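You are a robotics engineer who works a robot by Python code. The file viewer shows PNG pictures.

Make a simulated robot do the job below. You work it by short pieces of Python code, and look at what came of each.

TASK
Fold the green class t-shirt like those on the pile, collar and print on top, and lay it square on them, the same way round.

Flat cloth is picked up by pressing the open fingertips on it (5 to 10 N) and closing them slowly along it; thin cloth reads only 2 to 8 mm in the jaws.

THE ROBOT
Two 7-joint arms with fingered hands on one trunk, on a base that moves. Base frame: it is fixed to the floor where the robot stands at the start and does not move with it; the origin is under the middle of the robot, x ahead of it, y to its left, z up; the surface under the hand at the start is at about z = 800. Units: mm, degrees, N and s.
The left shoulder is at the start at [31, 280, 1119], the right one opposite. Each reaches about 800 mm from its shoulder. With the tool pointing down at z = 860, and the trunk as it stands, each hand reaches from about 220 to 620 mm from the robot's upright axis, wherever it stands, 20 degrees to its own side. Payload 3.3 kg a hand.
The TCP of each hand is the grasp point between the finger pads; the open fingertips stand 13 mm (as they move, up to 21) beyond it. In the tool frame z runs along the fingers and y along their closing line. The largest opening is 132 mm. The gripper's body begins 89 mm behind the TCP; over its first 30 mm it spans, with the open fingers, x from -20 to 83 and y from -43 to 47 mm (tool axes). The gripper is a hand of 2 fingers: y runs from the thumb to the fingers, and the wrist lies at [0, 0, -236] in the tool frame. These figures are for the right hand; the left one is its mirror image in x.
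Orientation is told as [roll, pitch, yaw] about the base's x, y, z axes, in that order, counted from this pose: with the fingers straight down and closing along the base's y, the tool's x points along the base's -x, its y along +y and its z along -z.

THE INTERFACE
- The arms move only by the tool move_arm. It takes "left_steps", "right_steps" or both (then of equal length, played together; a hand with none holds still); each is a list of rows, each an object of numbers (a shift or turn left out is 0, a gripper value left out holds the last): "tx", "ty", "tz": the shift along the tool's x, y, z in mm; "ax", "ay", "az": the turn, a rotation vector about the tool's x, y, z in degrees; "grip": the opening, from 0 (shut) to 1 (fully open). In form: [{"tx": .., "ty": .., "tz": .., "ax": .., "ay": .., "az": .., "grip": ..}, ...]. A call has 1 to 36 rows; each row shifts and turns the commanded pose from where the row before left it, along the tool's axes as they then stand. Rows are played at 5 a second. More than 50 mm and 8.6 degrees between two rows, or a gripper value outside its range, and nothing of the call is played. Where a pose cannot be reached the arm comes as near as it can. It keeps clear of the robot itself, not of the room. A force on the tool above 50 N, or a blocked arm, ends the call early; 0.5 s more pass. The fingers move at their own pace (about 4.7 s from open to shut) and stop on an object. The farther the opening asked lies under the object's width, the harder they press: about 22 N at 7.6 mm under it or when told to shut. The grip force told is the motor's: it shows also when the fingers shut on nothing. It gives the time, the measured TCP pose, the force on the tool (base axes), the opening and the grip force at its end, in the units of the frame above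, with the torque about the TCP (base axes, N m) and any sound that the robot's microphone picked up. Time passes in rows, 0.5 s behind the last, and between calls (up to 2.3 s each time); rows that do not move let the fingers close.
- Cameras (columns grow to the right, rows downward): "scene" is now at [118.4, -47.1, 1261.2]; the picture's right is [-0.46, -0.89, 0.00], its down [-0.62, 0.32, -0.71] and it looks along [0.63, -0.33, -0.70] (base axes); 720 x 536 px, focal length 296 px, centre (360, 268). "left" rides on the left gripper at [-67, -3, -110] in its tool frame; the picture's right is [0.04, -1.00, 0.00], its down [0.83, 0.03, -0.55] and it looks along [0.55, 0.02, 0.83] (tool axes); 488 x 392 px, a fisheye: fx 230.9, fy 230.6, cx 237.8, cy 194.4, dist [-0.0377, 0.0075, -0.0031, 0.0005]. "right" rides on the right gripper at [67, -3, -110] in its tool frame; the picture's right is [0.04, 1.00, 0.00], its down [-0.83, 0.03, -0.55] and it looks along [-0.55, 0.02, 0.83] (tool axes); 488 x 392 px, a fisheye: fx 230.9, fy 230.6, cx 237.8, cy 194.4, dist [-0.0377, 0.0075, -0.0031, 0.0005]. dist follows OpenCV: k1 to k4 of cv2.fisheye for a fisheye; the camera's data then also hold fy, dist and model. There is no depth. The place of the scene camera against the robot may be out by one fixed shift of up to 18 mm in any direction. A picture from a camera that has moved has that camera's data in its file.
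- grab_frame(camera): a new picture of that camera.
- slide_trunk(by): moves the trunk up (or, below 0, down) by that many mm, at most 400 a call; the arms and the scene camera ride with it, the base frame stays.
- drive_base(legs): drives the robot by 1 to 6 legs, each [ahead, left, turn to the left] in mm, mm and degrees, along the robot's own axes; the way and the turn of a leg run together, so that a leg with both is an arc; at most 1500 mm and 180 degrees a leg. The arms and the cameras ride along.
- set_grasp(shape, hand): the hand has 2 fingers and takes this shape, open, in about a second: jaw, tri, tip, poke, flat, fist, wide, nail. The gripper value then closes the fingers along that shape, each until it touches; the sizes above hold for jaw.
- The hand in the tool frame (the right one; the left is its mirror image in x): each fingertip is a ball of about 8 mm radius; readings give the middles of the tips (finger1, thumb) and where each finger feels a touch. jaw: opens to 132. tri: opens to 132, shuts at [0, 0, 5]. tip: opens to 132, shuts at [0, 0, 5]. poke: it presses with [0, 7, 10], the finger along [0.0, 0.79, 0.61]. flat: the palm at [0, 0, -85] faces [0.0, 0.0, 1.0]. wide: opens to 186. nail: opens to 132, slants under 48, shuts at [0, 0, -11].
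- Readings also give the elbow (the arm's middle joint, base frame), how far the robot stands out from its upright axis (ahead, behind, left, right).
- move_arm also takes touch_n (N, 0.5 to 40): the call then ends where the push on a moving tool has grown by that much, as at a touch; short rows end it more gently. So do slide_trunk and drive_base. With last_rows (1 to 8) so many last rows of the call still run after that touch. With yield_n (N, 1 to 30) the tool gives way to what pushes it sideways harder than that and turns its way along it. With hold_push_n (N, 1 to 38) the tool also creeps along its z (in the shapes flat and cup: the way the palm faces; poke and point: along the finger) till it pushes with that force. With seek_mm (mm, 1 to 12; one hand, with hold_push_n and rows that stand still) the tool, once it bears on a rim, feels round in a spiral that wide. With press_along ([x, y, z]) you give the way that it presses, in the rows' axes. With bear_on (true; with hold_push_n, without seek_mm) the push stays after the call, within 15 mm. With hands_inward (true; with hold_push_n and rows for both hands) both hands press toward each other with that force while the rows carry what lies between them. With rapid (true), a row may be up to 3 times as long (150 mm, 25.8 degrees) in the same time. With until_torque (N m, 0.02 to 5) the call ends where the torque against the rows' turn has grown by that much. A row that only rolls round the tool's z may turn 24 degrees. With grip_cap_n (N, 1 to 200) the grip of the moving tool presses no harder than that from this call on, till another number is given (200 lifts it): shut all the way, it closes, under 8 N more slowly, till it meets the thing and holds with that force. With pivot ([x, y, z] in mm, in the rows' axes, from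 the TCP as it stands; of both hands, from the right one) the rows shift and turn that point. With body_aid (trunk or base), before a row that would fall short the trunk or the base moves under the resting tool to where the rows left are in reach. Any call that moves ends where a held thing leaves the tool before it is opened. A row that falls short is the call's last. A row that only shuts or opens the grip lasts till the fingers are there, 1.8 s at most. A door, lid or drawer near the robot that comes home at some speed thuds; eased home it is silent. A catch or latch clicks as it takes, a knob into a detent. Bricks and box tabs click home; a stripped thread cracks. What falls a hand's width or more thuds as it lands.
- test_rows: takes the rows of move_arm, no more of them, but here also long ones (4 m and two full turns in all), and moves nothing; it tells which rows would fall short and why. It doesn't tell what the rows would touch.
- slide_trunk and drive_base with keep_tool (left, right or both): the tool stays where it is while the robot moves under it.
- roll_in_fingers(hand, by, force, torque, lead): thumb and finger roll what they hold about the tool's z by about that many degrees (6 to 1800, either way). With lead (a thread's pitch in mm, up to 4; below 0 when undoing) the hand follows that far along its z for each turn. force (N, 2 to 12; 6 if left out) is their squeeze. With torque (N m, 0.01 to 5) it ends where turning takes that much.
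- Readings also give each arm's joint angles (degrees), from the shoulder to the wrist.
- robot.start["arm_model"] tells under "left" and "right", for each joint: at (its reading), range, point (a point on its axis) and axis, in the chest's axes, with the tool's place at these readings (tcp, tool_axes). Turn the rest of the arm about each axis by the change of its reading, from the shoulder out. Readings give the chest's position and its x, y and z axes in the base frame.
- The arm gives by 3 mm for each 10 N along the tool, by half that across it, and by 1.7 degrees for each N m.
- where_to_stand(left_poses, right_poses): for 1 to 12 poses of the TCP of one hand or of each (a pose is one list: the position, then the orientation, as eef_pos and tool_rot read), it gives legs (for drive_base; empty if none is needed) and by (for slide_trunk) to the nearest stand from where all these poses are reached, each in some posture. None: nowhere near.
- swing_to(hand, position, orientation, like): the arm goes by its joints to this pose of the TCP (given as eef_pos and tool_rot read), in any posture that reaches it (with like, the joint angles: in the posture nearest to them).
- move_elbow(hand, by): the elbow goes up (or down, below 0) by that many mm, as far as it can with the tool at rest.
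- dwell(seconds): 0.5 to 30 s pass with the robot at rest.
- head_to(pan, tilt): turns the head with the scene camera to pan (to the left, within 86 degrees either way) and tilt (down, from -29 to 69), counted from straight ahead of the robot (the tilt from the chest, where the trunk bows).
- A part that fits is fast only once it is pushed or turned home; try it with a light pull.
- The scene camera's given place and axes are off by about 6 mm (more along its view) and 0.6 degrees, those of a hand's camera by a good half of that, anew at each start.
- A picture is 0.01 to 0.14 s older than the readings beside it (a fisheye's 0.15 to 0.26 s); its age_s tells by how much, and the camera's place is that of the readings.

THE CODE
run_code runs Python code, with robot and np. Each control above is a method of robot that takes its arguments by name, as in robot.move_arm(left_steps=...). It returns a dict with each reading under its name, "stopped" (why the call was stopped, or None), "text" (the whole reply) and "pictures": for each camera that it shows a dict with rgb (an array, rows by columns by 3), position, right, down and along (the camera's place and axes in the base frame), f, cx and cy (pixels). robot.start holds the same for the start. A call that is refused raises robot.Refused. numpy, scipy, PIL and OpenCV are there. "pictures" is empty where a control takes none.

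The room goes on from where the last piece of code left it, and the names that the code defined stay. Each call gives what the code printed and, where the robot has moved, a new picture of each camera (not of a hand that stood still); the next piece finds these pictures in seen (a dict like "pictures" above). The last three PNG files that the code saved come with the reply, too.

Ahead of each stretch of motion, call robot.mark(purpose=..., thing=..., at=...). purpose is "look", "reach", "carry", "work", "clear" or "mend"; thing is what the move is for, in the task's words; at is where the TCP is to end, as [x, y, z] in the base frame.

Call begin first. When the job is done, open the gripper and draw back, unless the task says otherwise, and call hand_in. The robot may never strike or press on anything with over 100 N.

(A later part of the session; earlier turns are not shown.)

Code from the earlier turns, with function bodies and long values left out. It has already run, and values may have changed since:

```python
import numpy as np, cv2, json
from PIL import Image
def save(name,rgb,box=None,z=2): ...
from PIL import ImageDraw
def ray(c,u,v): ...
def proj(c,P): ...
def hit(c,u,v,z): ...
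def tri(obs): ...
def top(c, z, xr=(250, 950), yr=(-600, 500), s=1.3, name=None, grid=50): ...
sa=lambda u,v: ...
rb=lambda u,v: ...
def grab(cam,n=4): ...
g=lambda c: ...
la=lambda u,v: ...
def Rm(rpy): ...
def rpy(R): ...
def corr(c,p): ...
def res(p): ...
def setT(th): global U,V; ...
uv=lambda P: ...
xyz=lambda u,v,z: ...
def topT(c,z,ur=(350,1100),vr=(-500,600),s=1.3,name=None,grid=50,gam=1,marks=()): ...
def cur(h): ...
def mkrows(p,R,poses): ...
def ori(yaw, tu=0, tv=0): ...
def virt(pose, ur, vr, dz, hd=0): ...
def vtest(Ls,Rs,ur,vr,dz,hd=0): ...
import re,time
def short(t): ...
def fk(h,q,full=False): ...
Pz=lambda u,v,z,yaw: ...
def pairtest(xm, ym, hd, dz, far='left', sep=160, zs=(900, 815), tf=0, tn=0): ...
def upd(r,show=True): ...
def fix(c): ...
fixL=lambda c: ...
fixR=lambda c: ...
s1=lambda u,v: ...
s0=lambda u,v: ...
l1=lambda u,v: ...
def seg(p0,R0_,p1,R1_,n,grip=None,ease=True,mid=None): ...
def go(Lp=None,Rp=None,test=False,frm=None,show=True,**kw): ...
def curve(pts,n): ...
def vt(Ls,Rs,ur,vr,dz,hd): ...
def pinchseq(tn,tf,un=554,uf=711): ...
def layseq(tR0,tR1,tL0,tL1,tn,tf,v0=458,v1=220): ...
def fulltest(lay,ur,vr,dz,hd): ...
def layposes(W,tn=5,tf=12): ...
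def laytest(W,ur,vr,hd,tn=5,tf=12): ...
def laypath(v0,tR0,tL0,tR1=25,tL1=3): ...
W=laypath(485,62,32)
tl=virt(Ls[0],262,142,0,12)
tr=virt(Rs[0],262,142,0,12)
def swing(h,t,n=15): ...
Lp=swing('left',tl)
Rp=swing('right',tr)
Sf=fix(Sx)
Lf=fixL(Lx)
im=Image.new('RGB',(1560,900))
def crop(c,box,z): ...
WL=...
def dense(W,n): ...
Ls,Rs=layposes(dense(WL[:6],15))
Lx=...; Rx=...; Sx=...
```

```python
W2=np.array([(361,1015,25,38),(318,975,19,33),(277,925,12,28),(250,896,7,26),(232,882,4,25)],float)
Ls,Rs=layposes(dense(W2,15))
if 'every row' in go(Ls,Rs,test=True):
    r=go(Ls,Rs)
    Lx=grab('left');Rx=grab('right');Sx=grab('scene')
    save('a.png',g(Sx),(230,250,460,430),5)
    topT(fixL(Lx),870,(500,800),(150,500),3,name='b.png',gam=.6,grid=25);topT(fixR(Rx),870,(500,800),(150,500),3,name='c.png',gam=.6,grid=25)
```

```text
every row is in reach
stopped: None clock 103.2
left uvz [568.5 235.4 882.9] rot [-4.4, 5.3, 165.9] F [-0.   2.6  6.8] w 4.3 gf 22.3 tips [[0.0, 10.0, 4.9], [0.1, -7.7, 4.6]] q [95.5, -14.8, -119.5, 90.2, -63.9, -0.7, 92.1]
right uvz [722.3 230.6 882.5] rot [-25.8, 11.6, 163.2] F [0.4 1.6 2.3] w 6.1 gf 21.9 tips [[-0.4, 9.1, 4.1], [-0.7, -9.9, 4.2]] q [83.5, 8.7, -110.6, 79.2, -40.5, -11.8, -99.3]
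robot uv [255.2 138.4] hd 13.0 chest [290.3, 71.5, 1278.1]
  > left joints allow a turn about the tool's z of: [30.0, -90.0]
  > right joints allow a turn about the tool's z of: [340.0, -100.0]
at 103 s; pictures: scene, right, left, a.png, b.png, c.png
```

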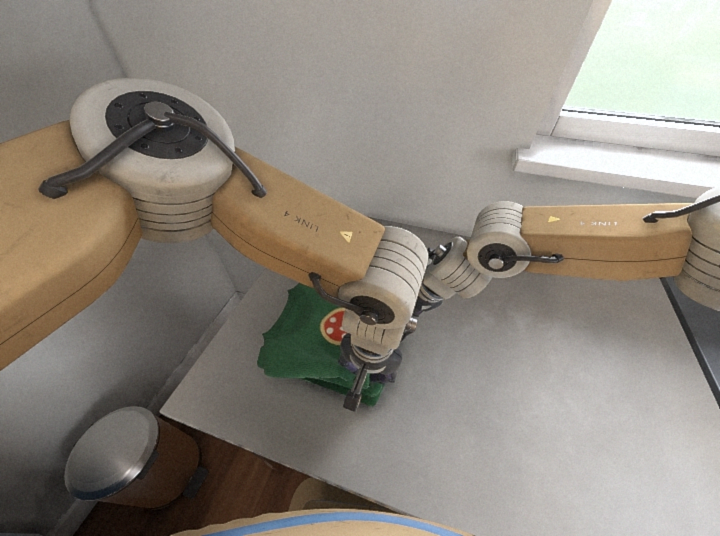

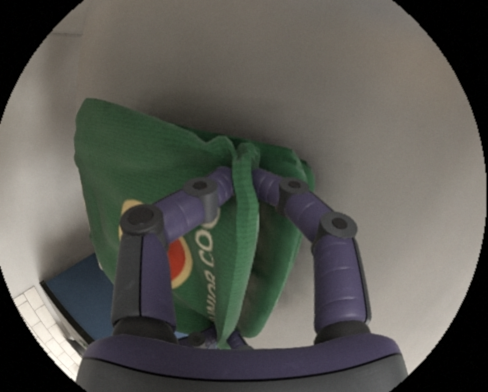

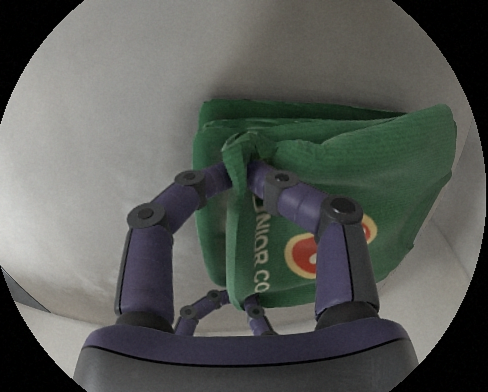

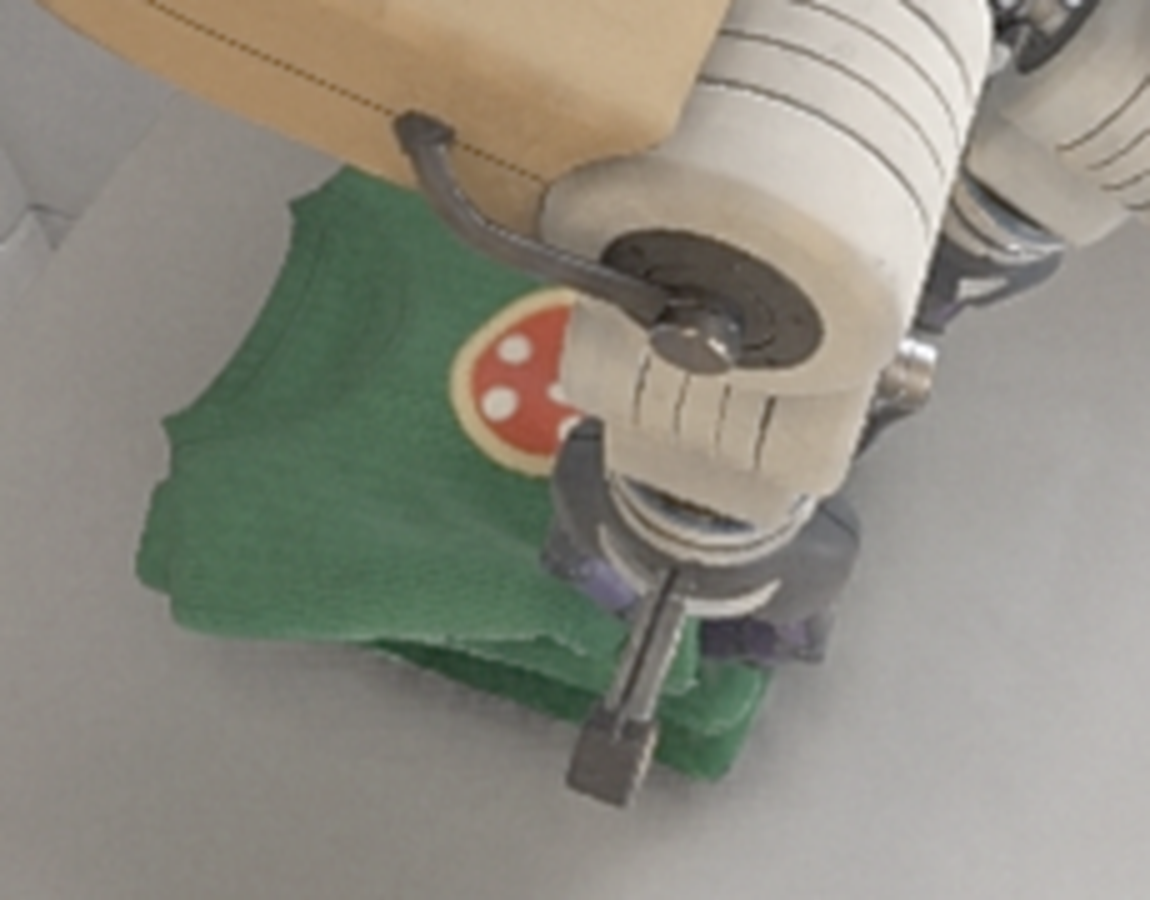

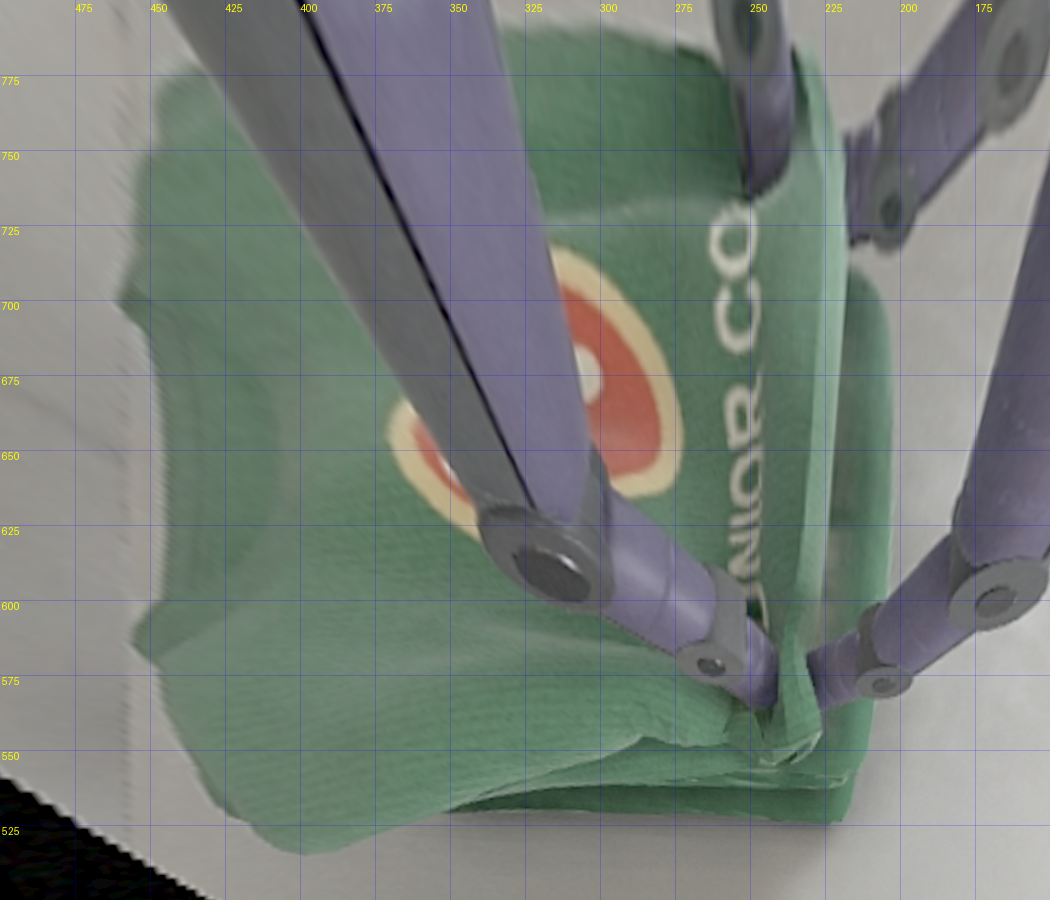

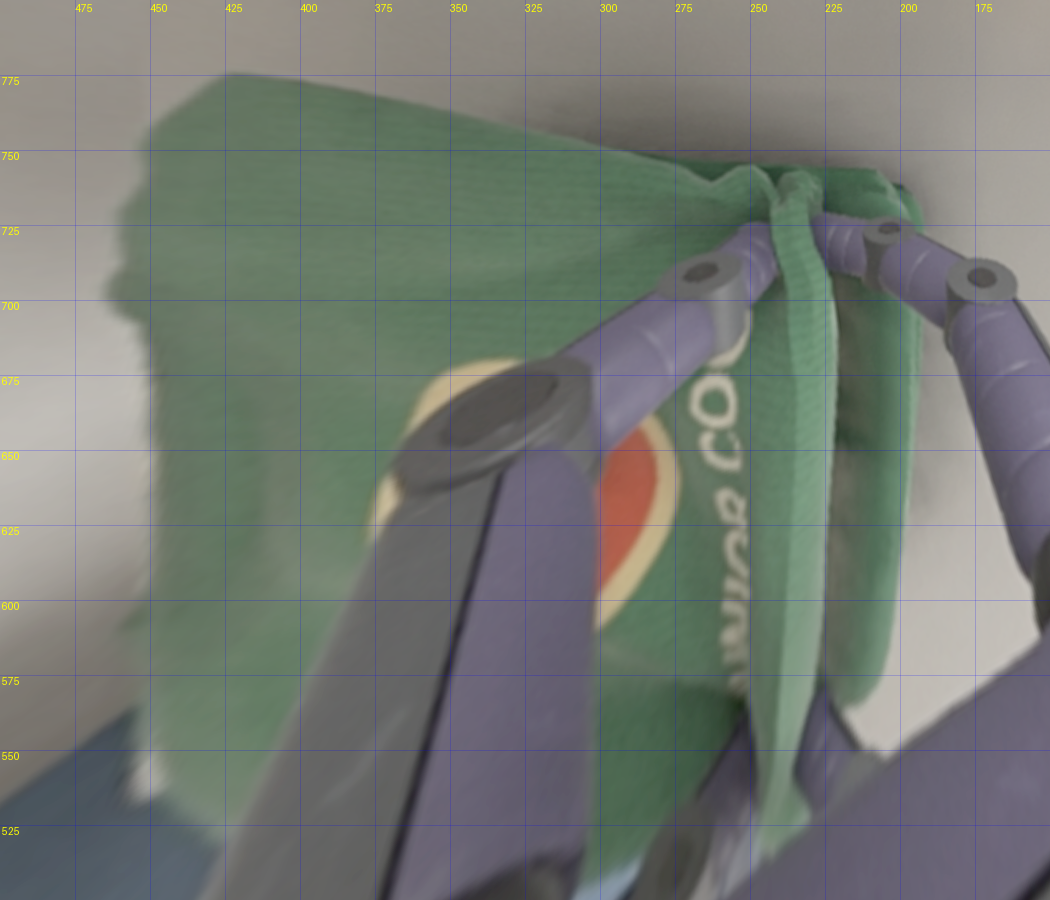

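```python
g2=lambda c:(255*np.clip(c['rgb']/200.,0,1)**0.6).astype(np.uint8)
Lx=grab('left',8);Rx=grab('right',8);Sx=grab('scene',8)
save('a.png',g2(Sx),(245,275,395,415),8);save('b.png',g2(Lx),(180,85,470,320),5);save('c.png',g2(Rx),(60,85,330,345),4.5)
Sf=fix(Sx);Lf=fixL(Lx);Rf=fixR(Rx)
```

```text
at 103 s; pictures: a.png, b.png, c.png
```

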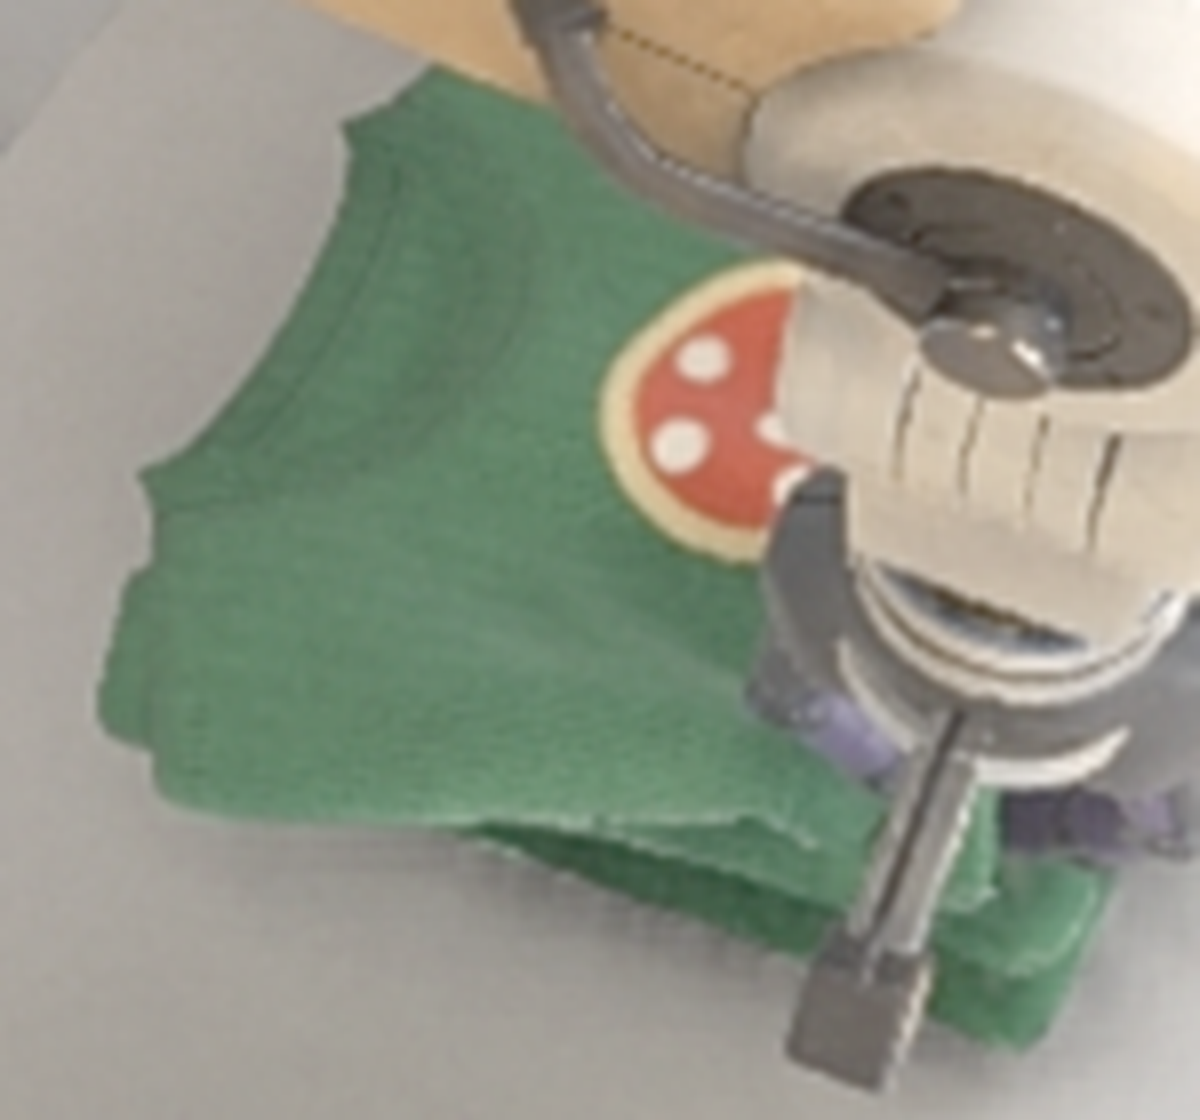

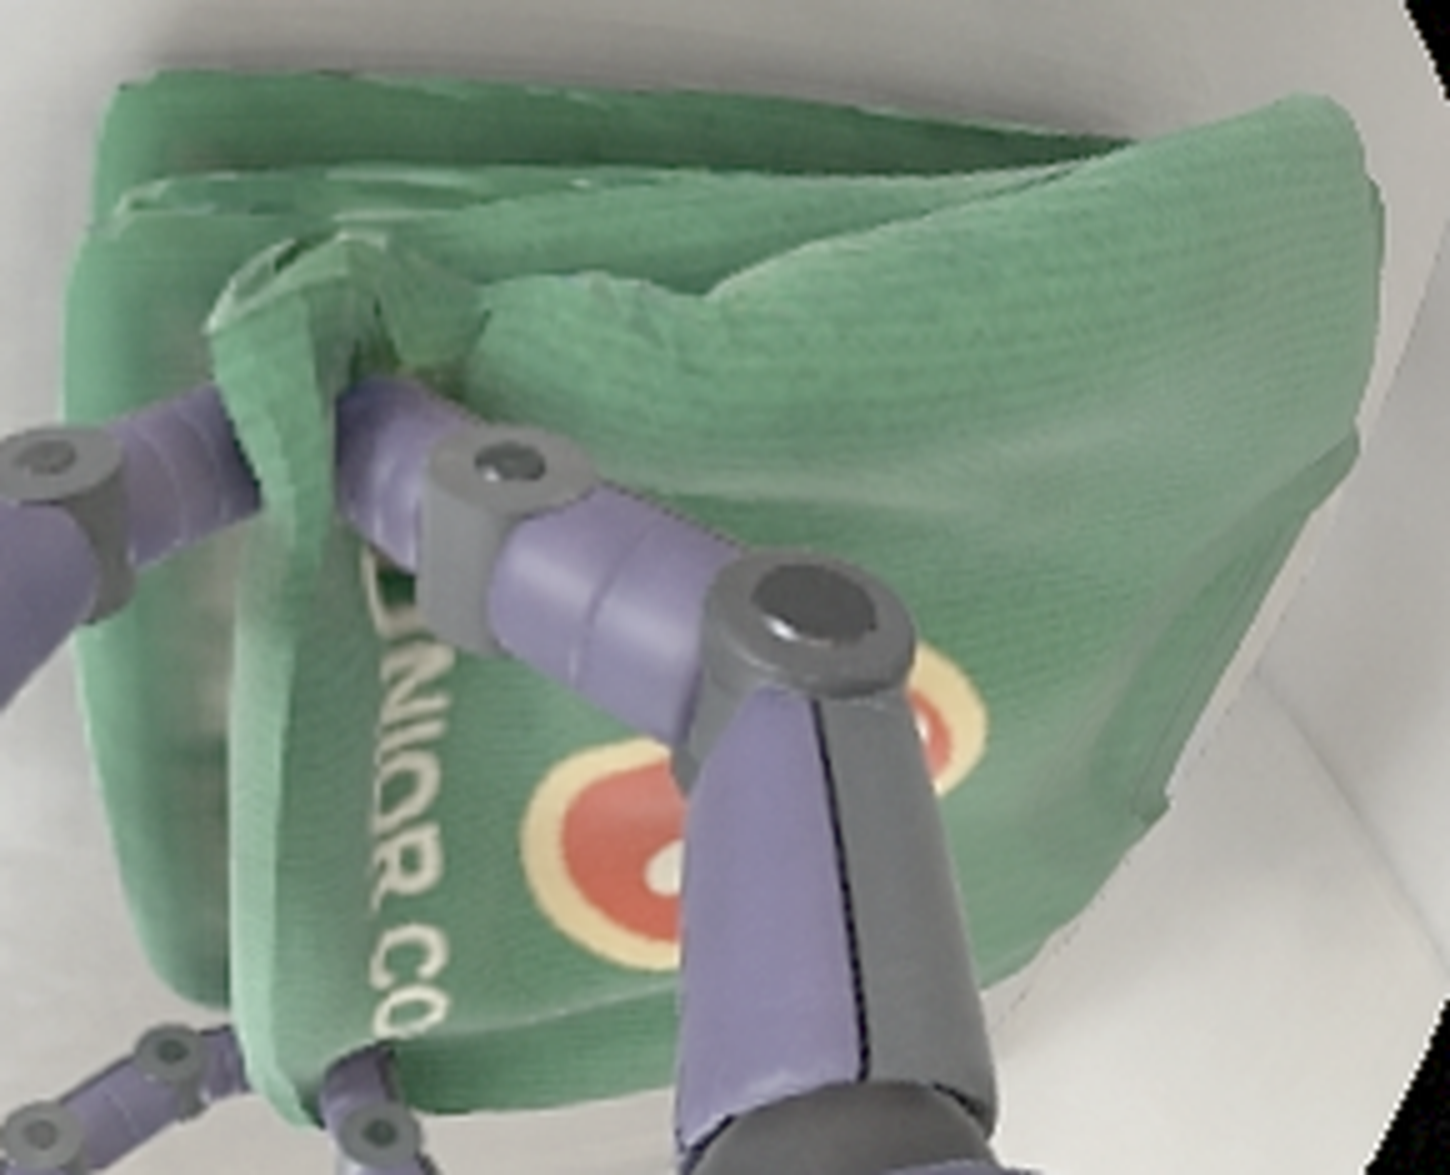

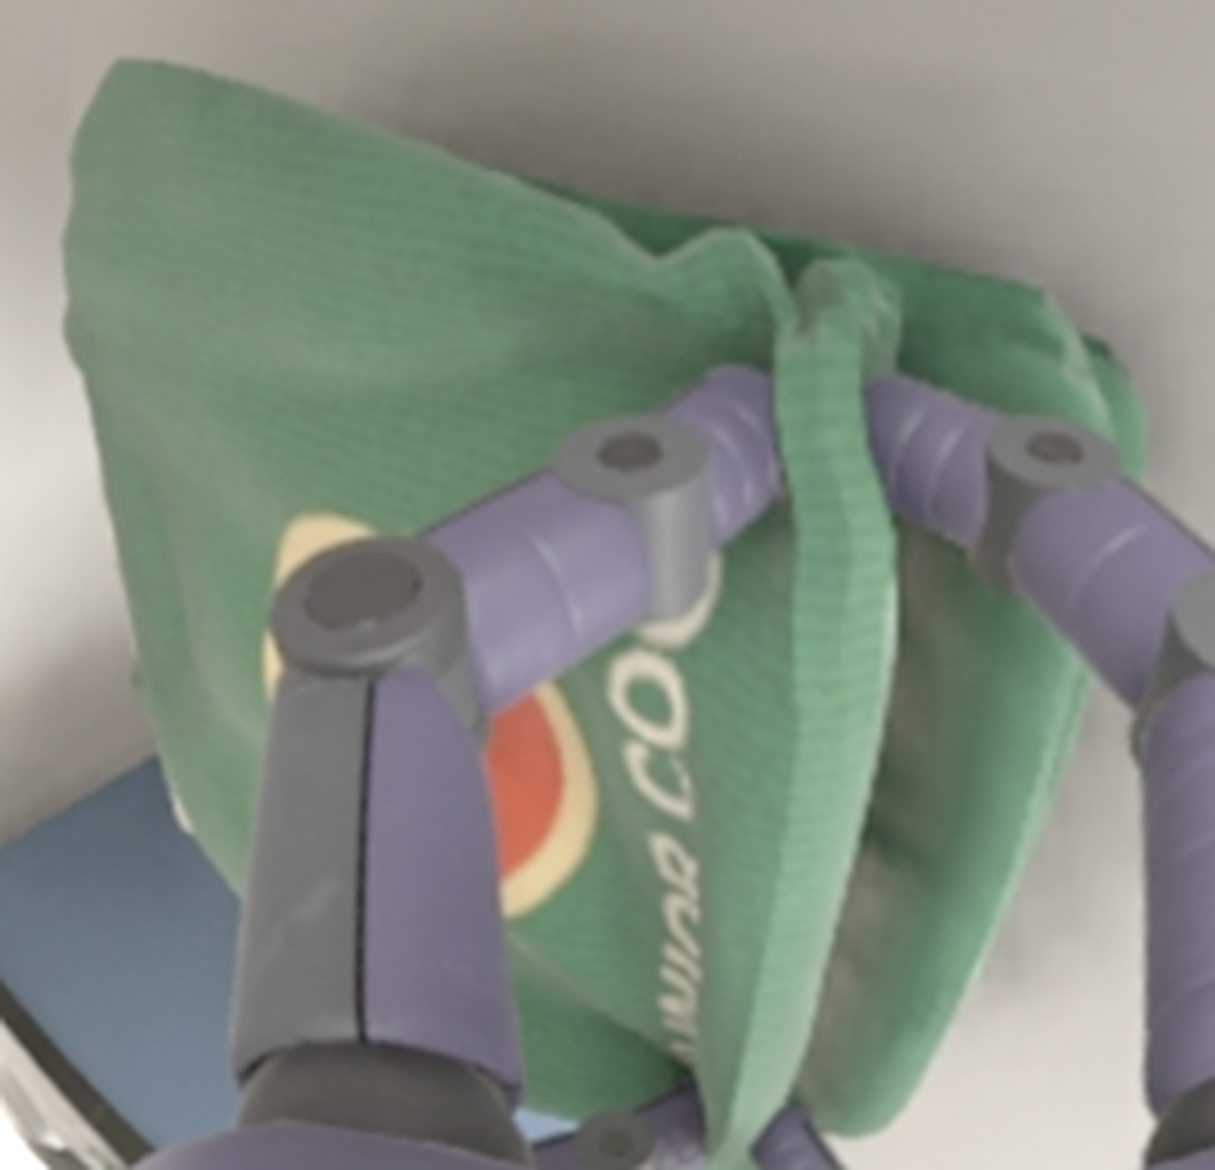

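```python
sS=lambda u,v:(Sf,245+u/8-.44,275+v/8-.44);sL=lambda u,v:(Lf,180+u/5-.4,85+v/5-.4);sR=lambda u,v:(Rf,60+u/4.5-.39,85+v/4.5-.39)
for nm,obs in[('collar near',[sS(137,475),sL(1358,435),sR(133,685)]),('collar far',[sS(343,125),sL(1170,803),sR(65,325)]),('near shoulder',[sS(165,795),sL(1330,100)]),('hem near corner',[sS(102,725),sL(1375,185)]),('far shoulder',[sL(1025,965),sR(120,60)]),('logo top',[sS(600,410),sL(987,715),sR(265,650)]),('logo bot',[sL(522,835),sR(597,795)])]:
    P,e=tri(obs);print(nm,uv(P).round(1),np.round(e,1))
topT(Sf,880,(500,800),(150,500),3,name='a.png',gam=.6,grid=25)
```

```text
collar near [587.2 463.6 866.6] [2.3 2.9 1.4]
collar far [704.3 466.6 867.7] [1.8 1.8 0.7]
near shoulder [519.3 417.7 858.5] [1.8 1.8]
hem near corner [531.2 440.9 859. ] [0.2 0.2]
far shoulder [776.7 449.7 861.9] [5.8 5.8]
logo top [640.4 361.3 874.3] [3.9 2.2 3.6]
logo bot [646.8 269.3 876.9] [0.8 0.8]
at 103 s; pictures: a.png
```

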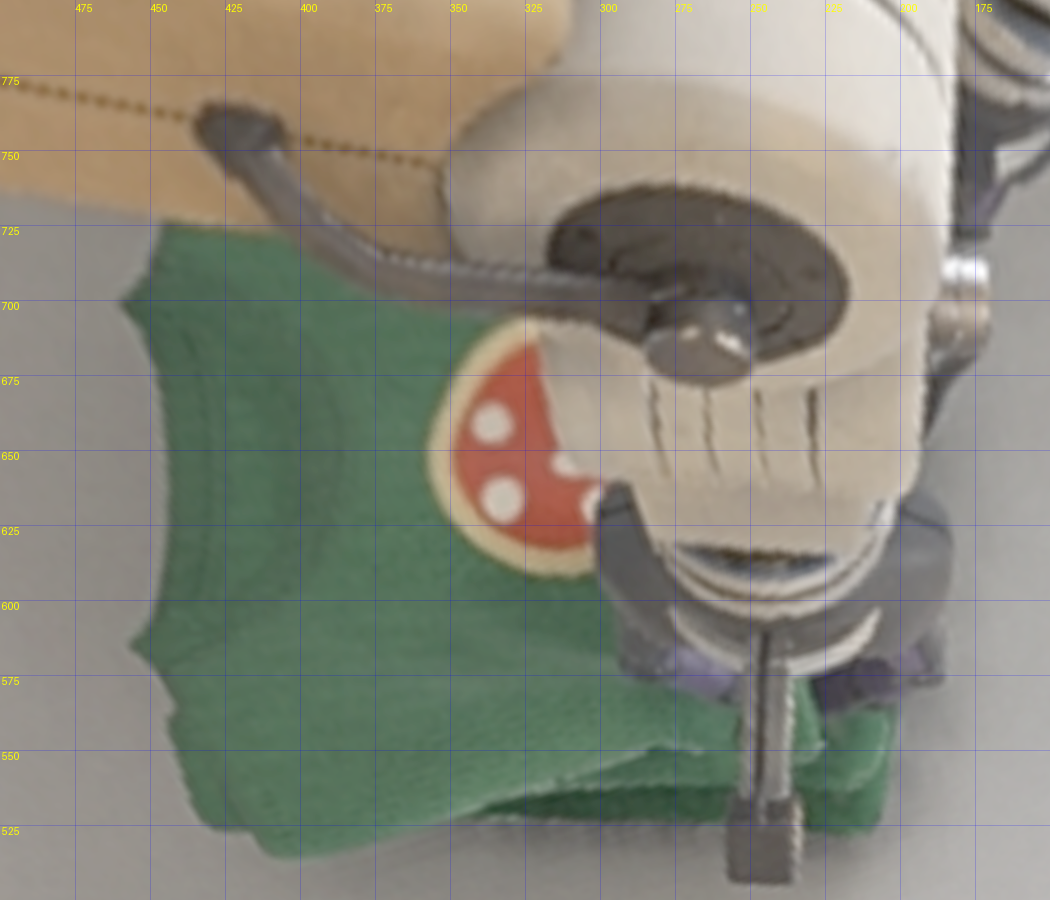

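```python
Wd=[(231,887,3,25,None),(226,888,2,24,None),(221,888,1,23,None),(218,887,0,22,None),(217,887,0,21,16),(214,887,-1,20,23),(210,887,-2,19,30),(206,887,-3,18,36),(202,888,-4,17,42),(198,889,-5,16,48),(194,893,-6,15,52),(191,904,-7,14,52),(193,922,-7,14,52),(205,940,-4,16,52),(225,948,0,20,52)]
Ls,Rs=layposes(np.array([w[:4] for w in Wd],float))
Ls=[(p,q,None if w[4] is None else w[4]/132) for (p,q,_),w in zip(Ls,Wd)];Rs=[(p,q,None if w[4] is None else w[4]/132) for (p,q,_),w in zip(Rs,Wd)]
if 'every row' in go(Ls,Rs,test=True):
    robot.mark(purpose='carry',thing='green class t-shirt',at=Ls[3][0].round().tolist())
    r=go(Ls[:4],Rs[:4])
    robot.mark(purpose='clear',thing='green class t-shirt',at=Ls[-1][0].round().tolist())
    r=go(Ls[4:],Rs[4:])
    Lx=grab('left',6);Rx=grab('right',6);Sx=grab('scene',6)
    save('a.png',g2(Sx),(245,270,425,420),7);save('b.png',g2(Lx),(170,70,440,320),4.5);save('c.png',g2(Rx),(90,90,350,345),4.5)
```

```text
every row is in reach
stopped: None clock 104.5
left uvz [568.  219.  886.4] rot [0.4, 5.0, 165.9] F [0.1 1.4 2. ] w 4.3 gf 21.8 tips [[0.0, 10.0, 4.9], [0.1, -7.7, 4.6]] q [95.1, -12.3, -117.6, 91.9, -61.1, -1.7, 91.0]
right uvz [722.  215.2 885.8] rot [-22.0, 11.8, 163.4] F [0.  1.  1.5] w 6.1 gf 21.6 tips [[-0.4, 9.1, 4.1], [-0.7, -9.9, 4.2]] q [85.4, 8.4, -110.7, 80.5, -45.1, -11.8, -96.9]
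robot uv [255.1 138.2] hd 13.0 chest [290.7, 71.5, 1278.0]
  > left joints allow a turn about the tool's z of: [60.0, -90.0]
  > right joints allow a turn about the tool's z of: [340.0, -100.0]
stopped: None clock 107.7
left uvz [569.  226.4 947. ] rot [0.0, 4.8, 165.8] F [-0.   0.2  0.1] w 52.6 gf 0.2 tips [[0.8, 33.0, 5.0], [0.3, -34.6, 3.9]] q [102.7, -8.9, -110.5, 97.9, -66.6, 4.0, 93.4]
right uvz [723.1 223.3 947.9] rot [-20.3, 11.9, 163.9] F [ 0.4 -0.   0.2] w 51.1 gf 0.0 tips [[-0.7, 34.5, 5.7], [-0.1, -33.7, 5.2]] q [93.1, 7.0, -106.1, 82.9, -54.3, -7.6, -91.5]
robot uv [255.1 138.2] hd 13.0 chest [290.9, 71.3, 1278.0]
  > left joints allow a turn about the tool's z of: [110.0, -80.0]
  > right joints allow a turn about the tool's z of: [280.0, -100.0]
at 108 s; pictures: scene, right, left, a.png, b.png, c.png
```

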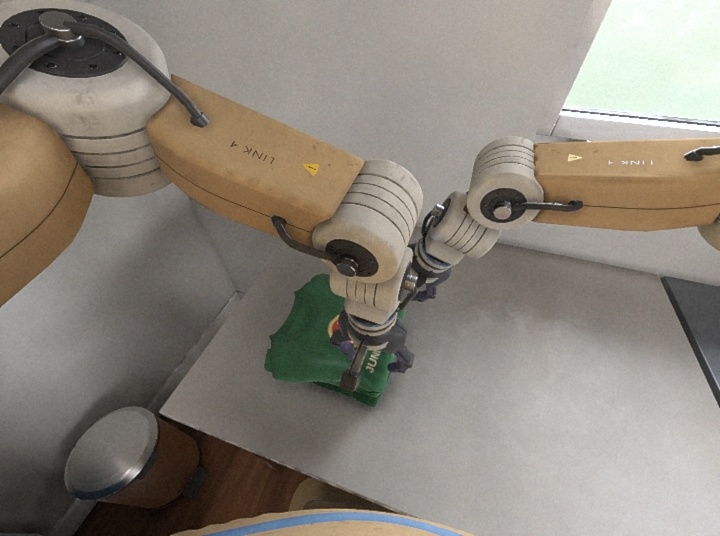

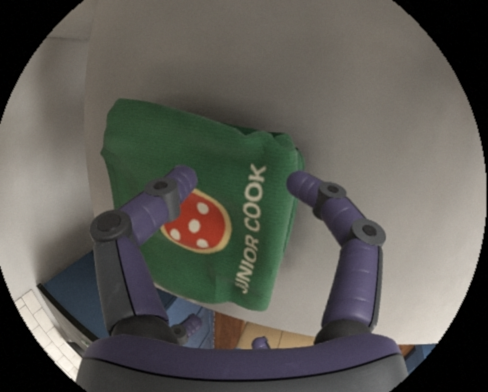

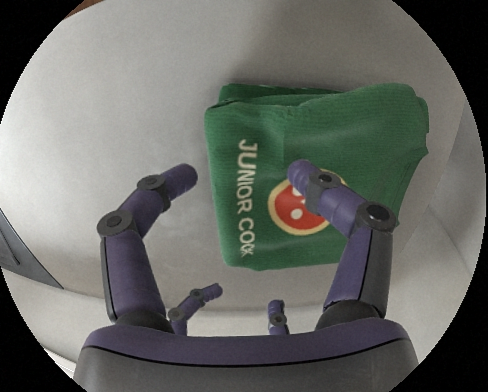

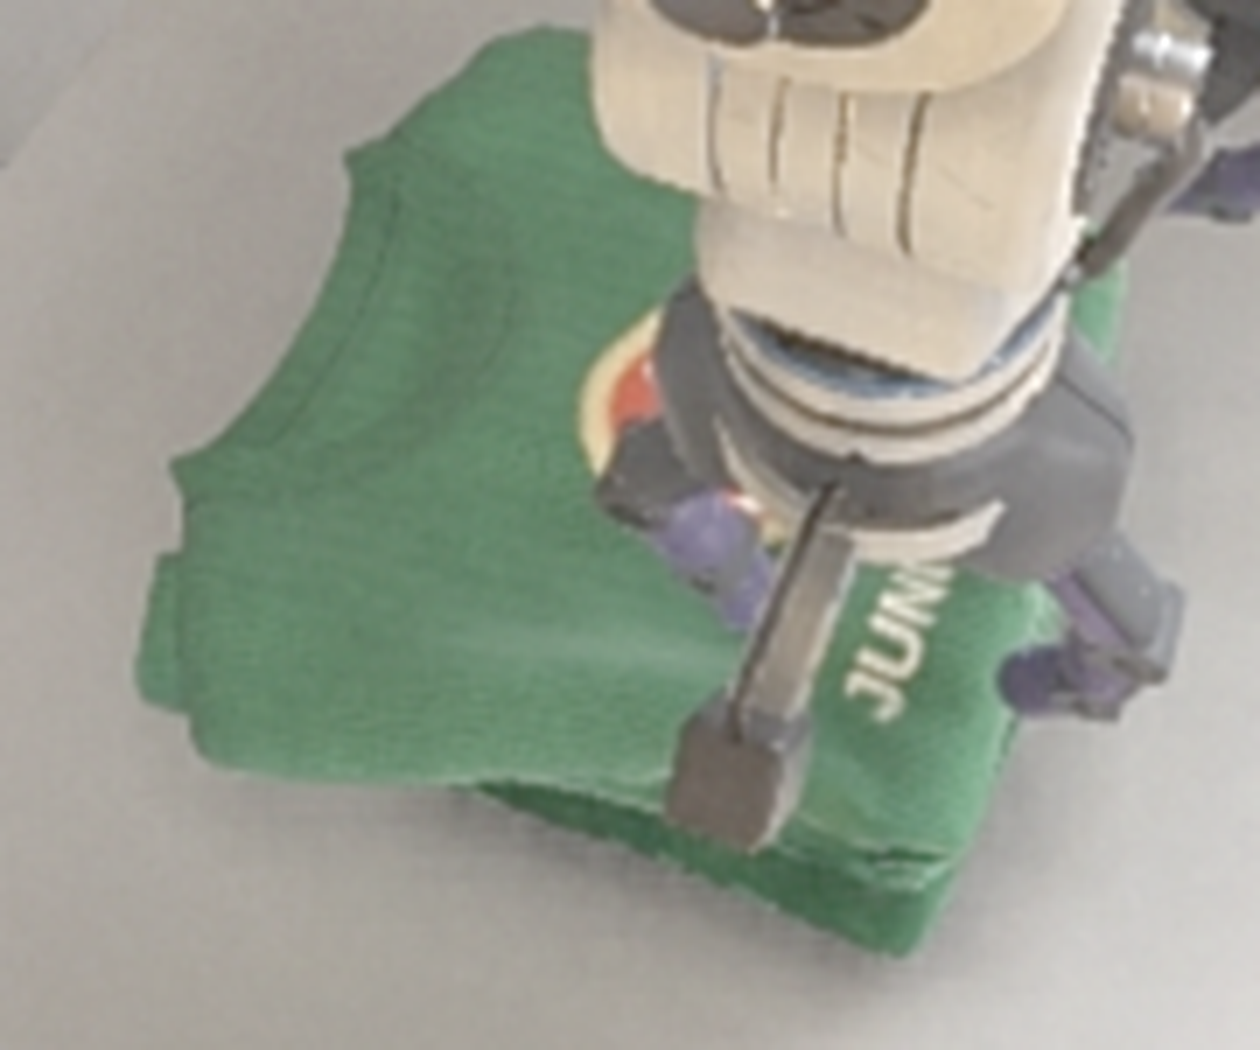

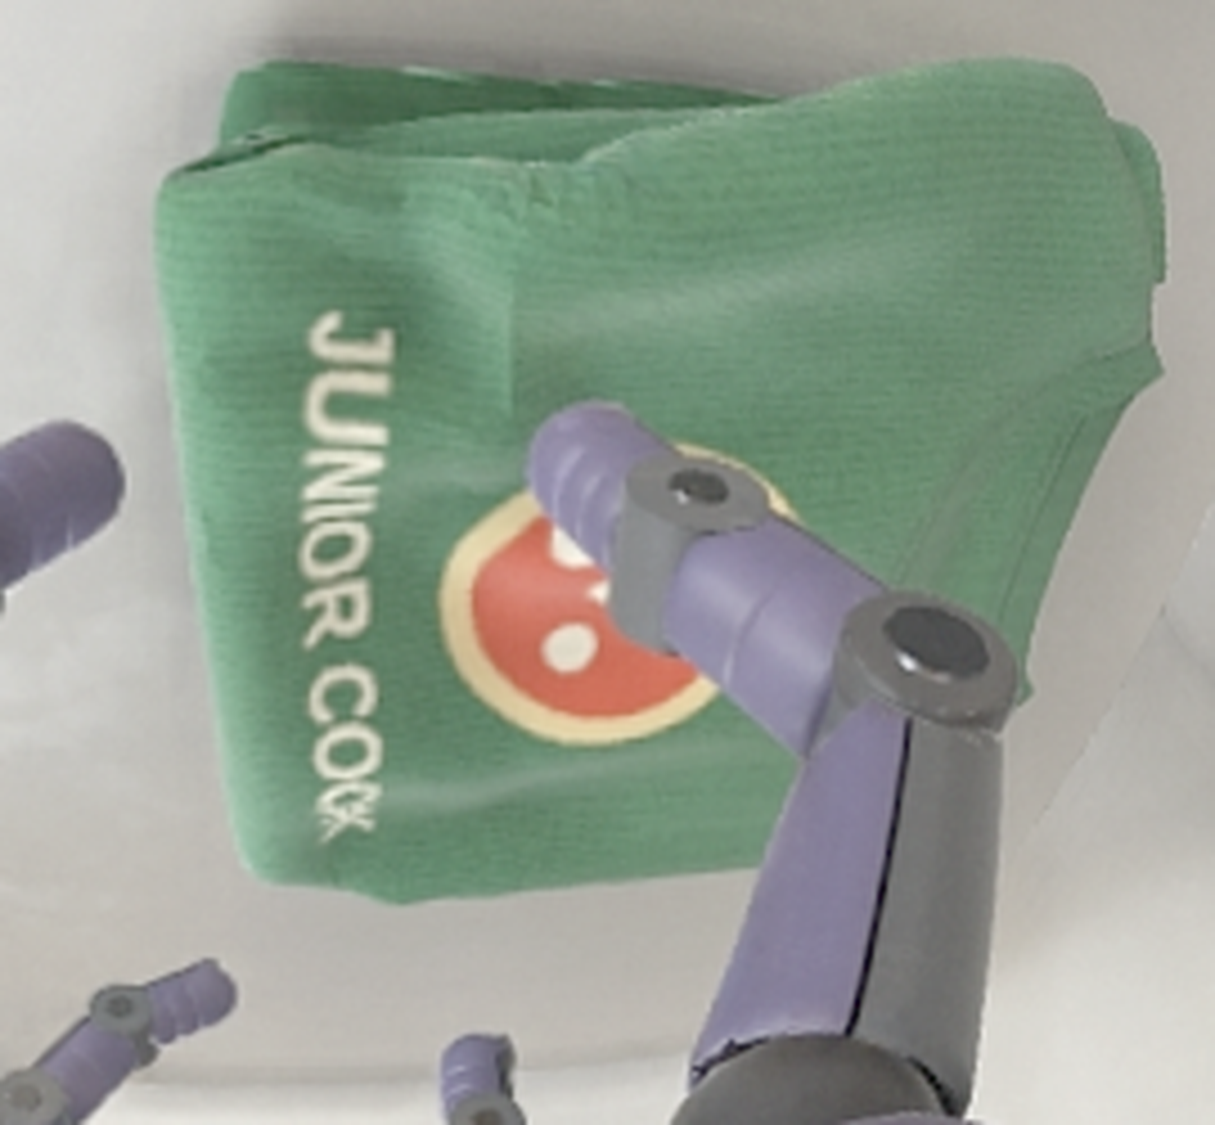

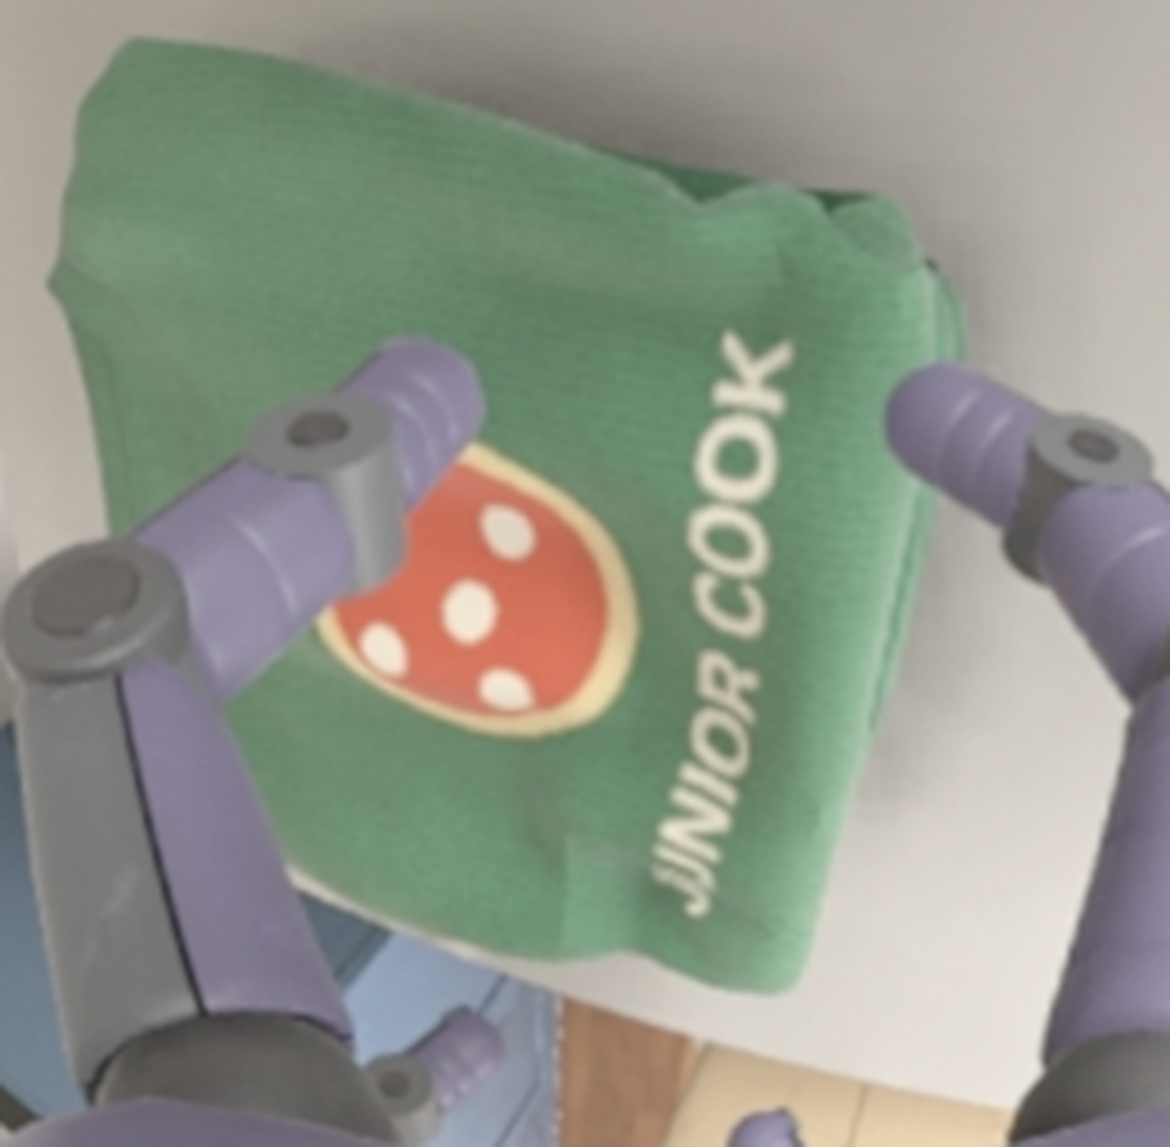

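```python
Sf=fix(Sx);Lf=fixL(Lx);Rf=fixR(Rx)
pile=[(551,208),(551,300),(553,422),(594,445),(647,431),(698,441),(746,418),(743,300),(739,208),(650,198)]
def topP(c,z,name):
    topT(c,z,(480,820),(160,500),3,name=name,gam=.6,grid=25)
    im=Image.open(name);d=ImageDraw.Draw(im);d.line([((500-b)*3,(820-a)*3) for a,b in pile+pile[:1]],fill=(255,0,255),width=1);im.save(name)
topP(Lf,862,'a.png');topP(Rf,862,'b.png');topP(Sf,866,'c.png')
def patseq(tRv,tRu,tLu,tLv,v=385):
    Ls=[(xyz(u,v,z),ori(180,tLu,tLv)) for u,z in[(505,930),(498,858),(545,862),(575,870)]]
    Rs=[(xyz(u,v,z),ori(180,tRu,tRv)) for u,z in[(790,930),(797,858),(750,862),(720,870)]]
    return Ls,Rs
t0=time.time()
for a,b in[((50,10,8,0),(255.1,138.2,0,13)),((55,20,8,0),(255.1,138.2,0,13)),((40,5,8,0),(268,175,0,22)),((30,5,5,0),(268,190,0,28)),((40,0,5,0),(268,190,0,25)),((40,0,5,0),(268,190,-80,25))]:
    print(a,b,vt(*patseq(*a),*b),round(time.time()-t0))
```

```text
(50, 10, 8, 0) (255.1, 138.2, 0, 13) right hand would fall short: row 1, 2, 3 (row 1: the arm is stretched; short by 10.0 mm and 2.0 degrees 0
(55, 20, 8, 0) (255.1, 138.2, 0, 13) right hand would fall short: row 2 (row 2: the arm would meet the robot's body; short by 44.0 mm and 0.0 degrees 1
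(40, 5, 8, 0) (268, 175, 0, 22) every row is in reach 1
(30, 5, 5, 0) (268, 190, 0, 28) every row is in reach 2
(40, 0, 5, 0) (268, 190, 0, 25) every row is in reach 2
(40, 0, 5, 0) (268, 190, -80, 25) every row is in reach 2
at 108 s; pictures: scene, a.png, b.png, c.png
```

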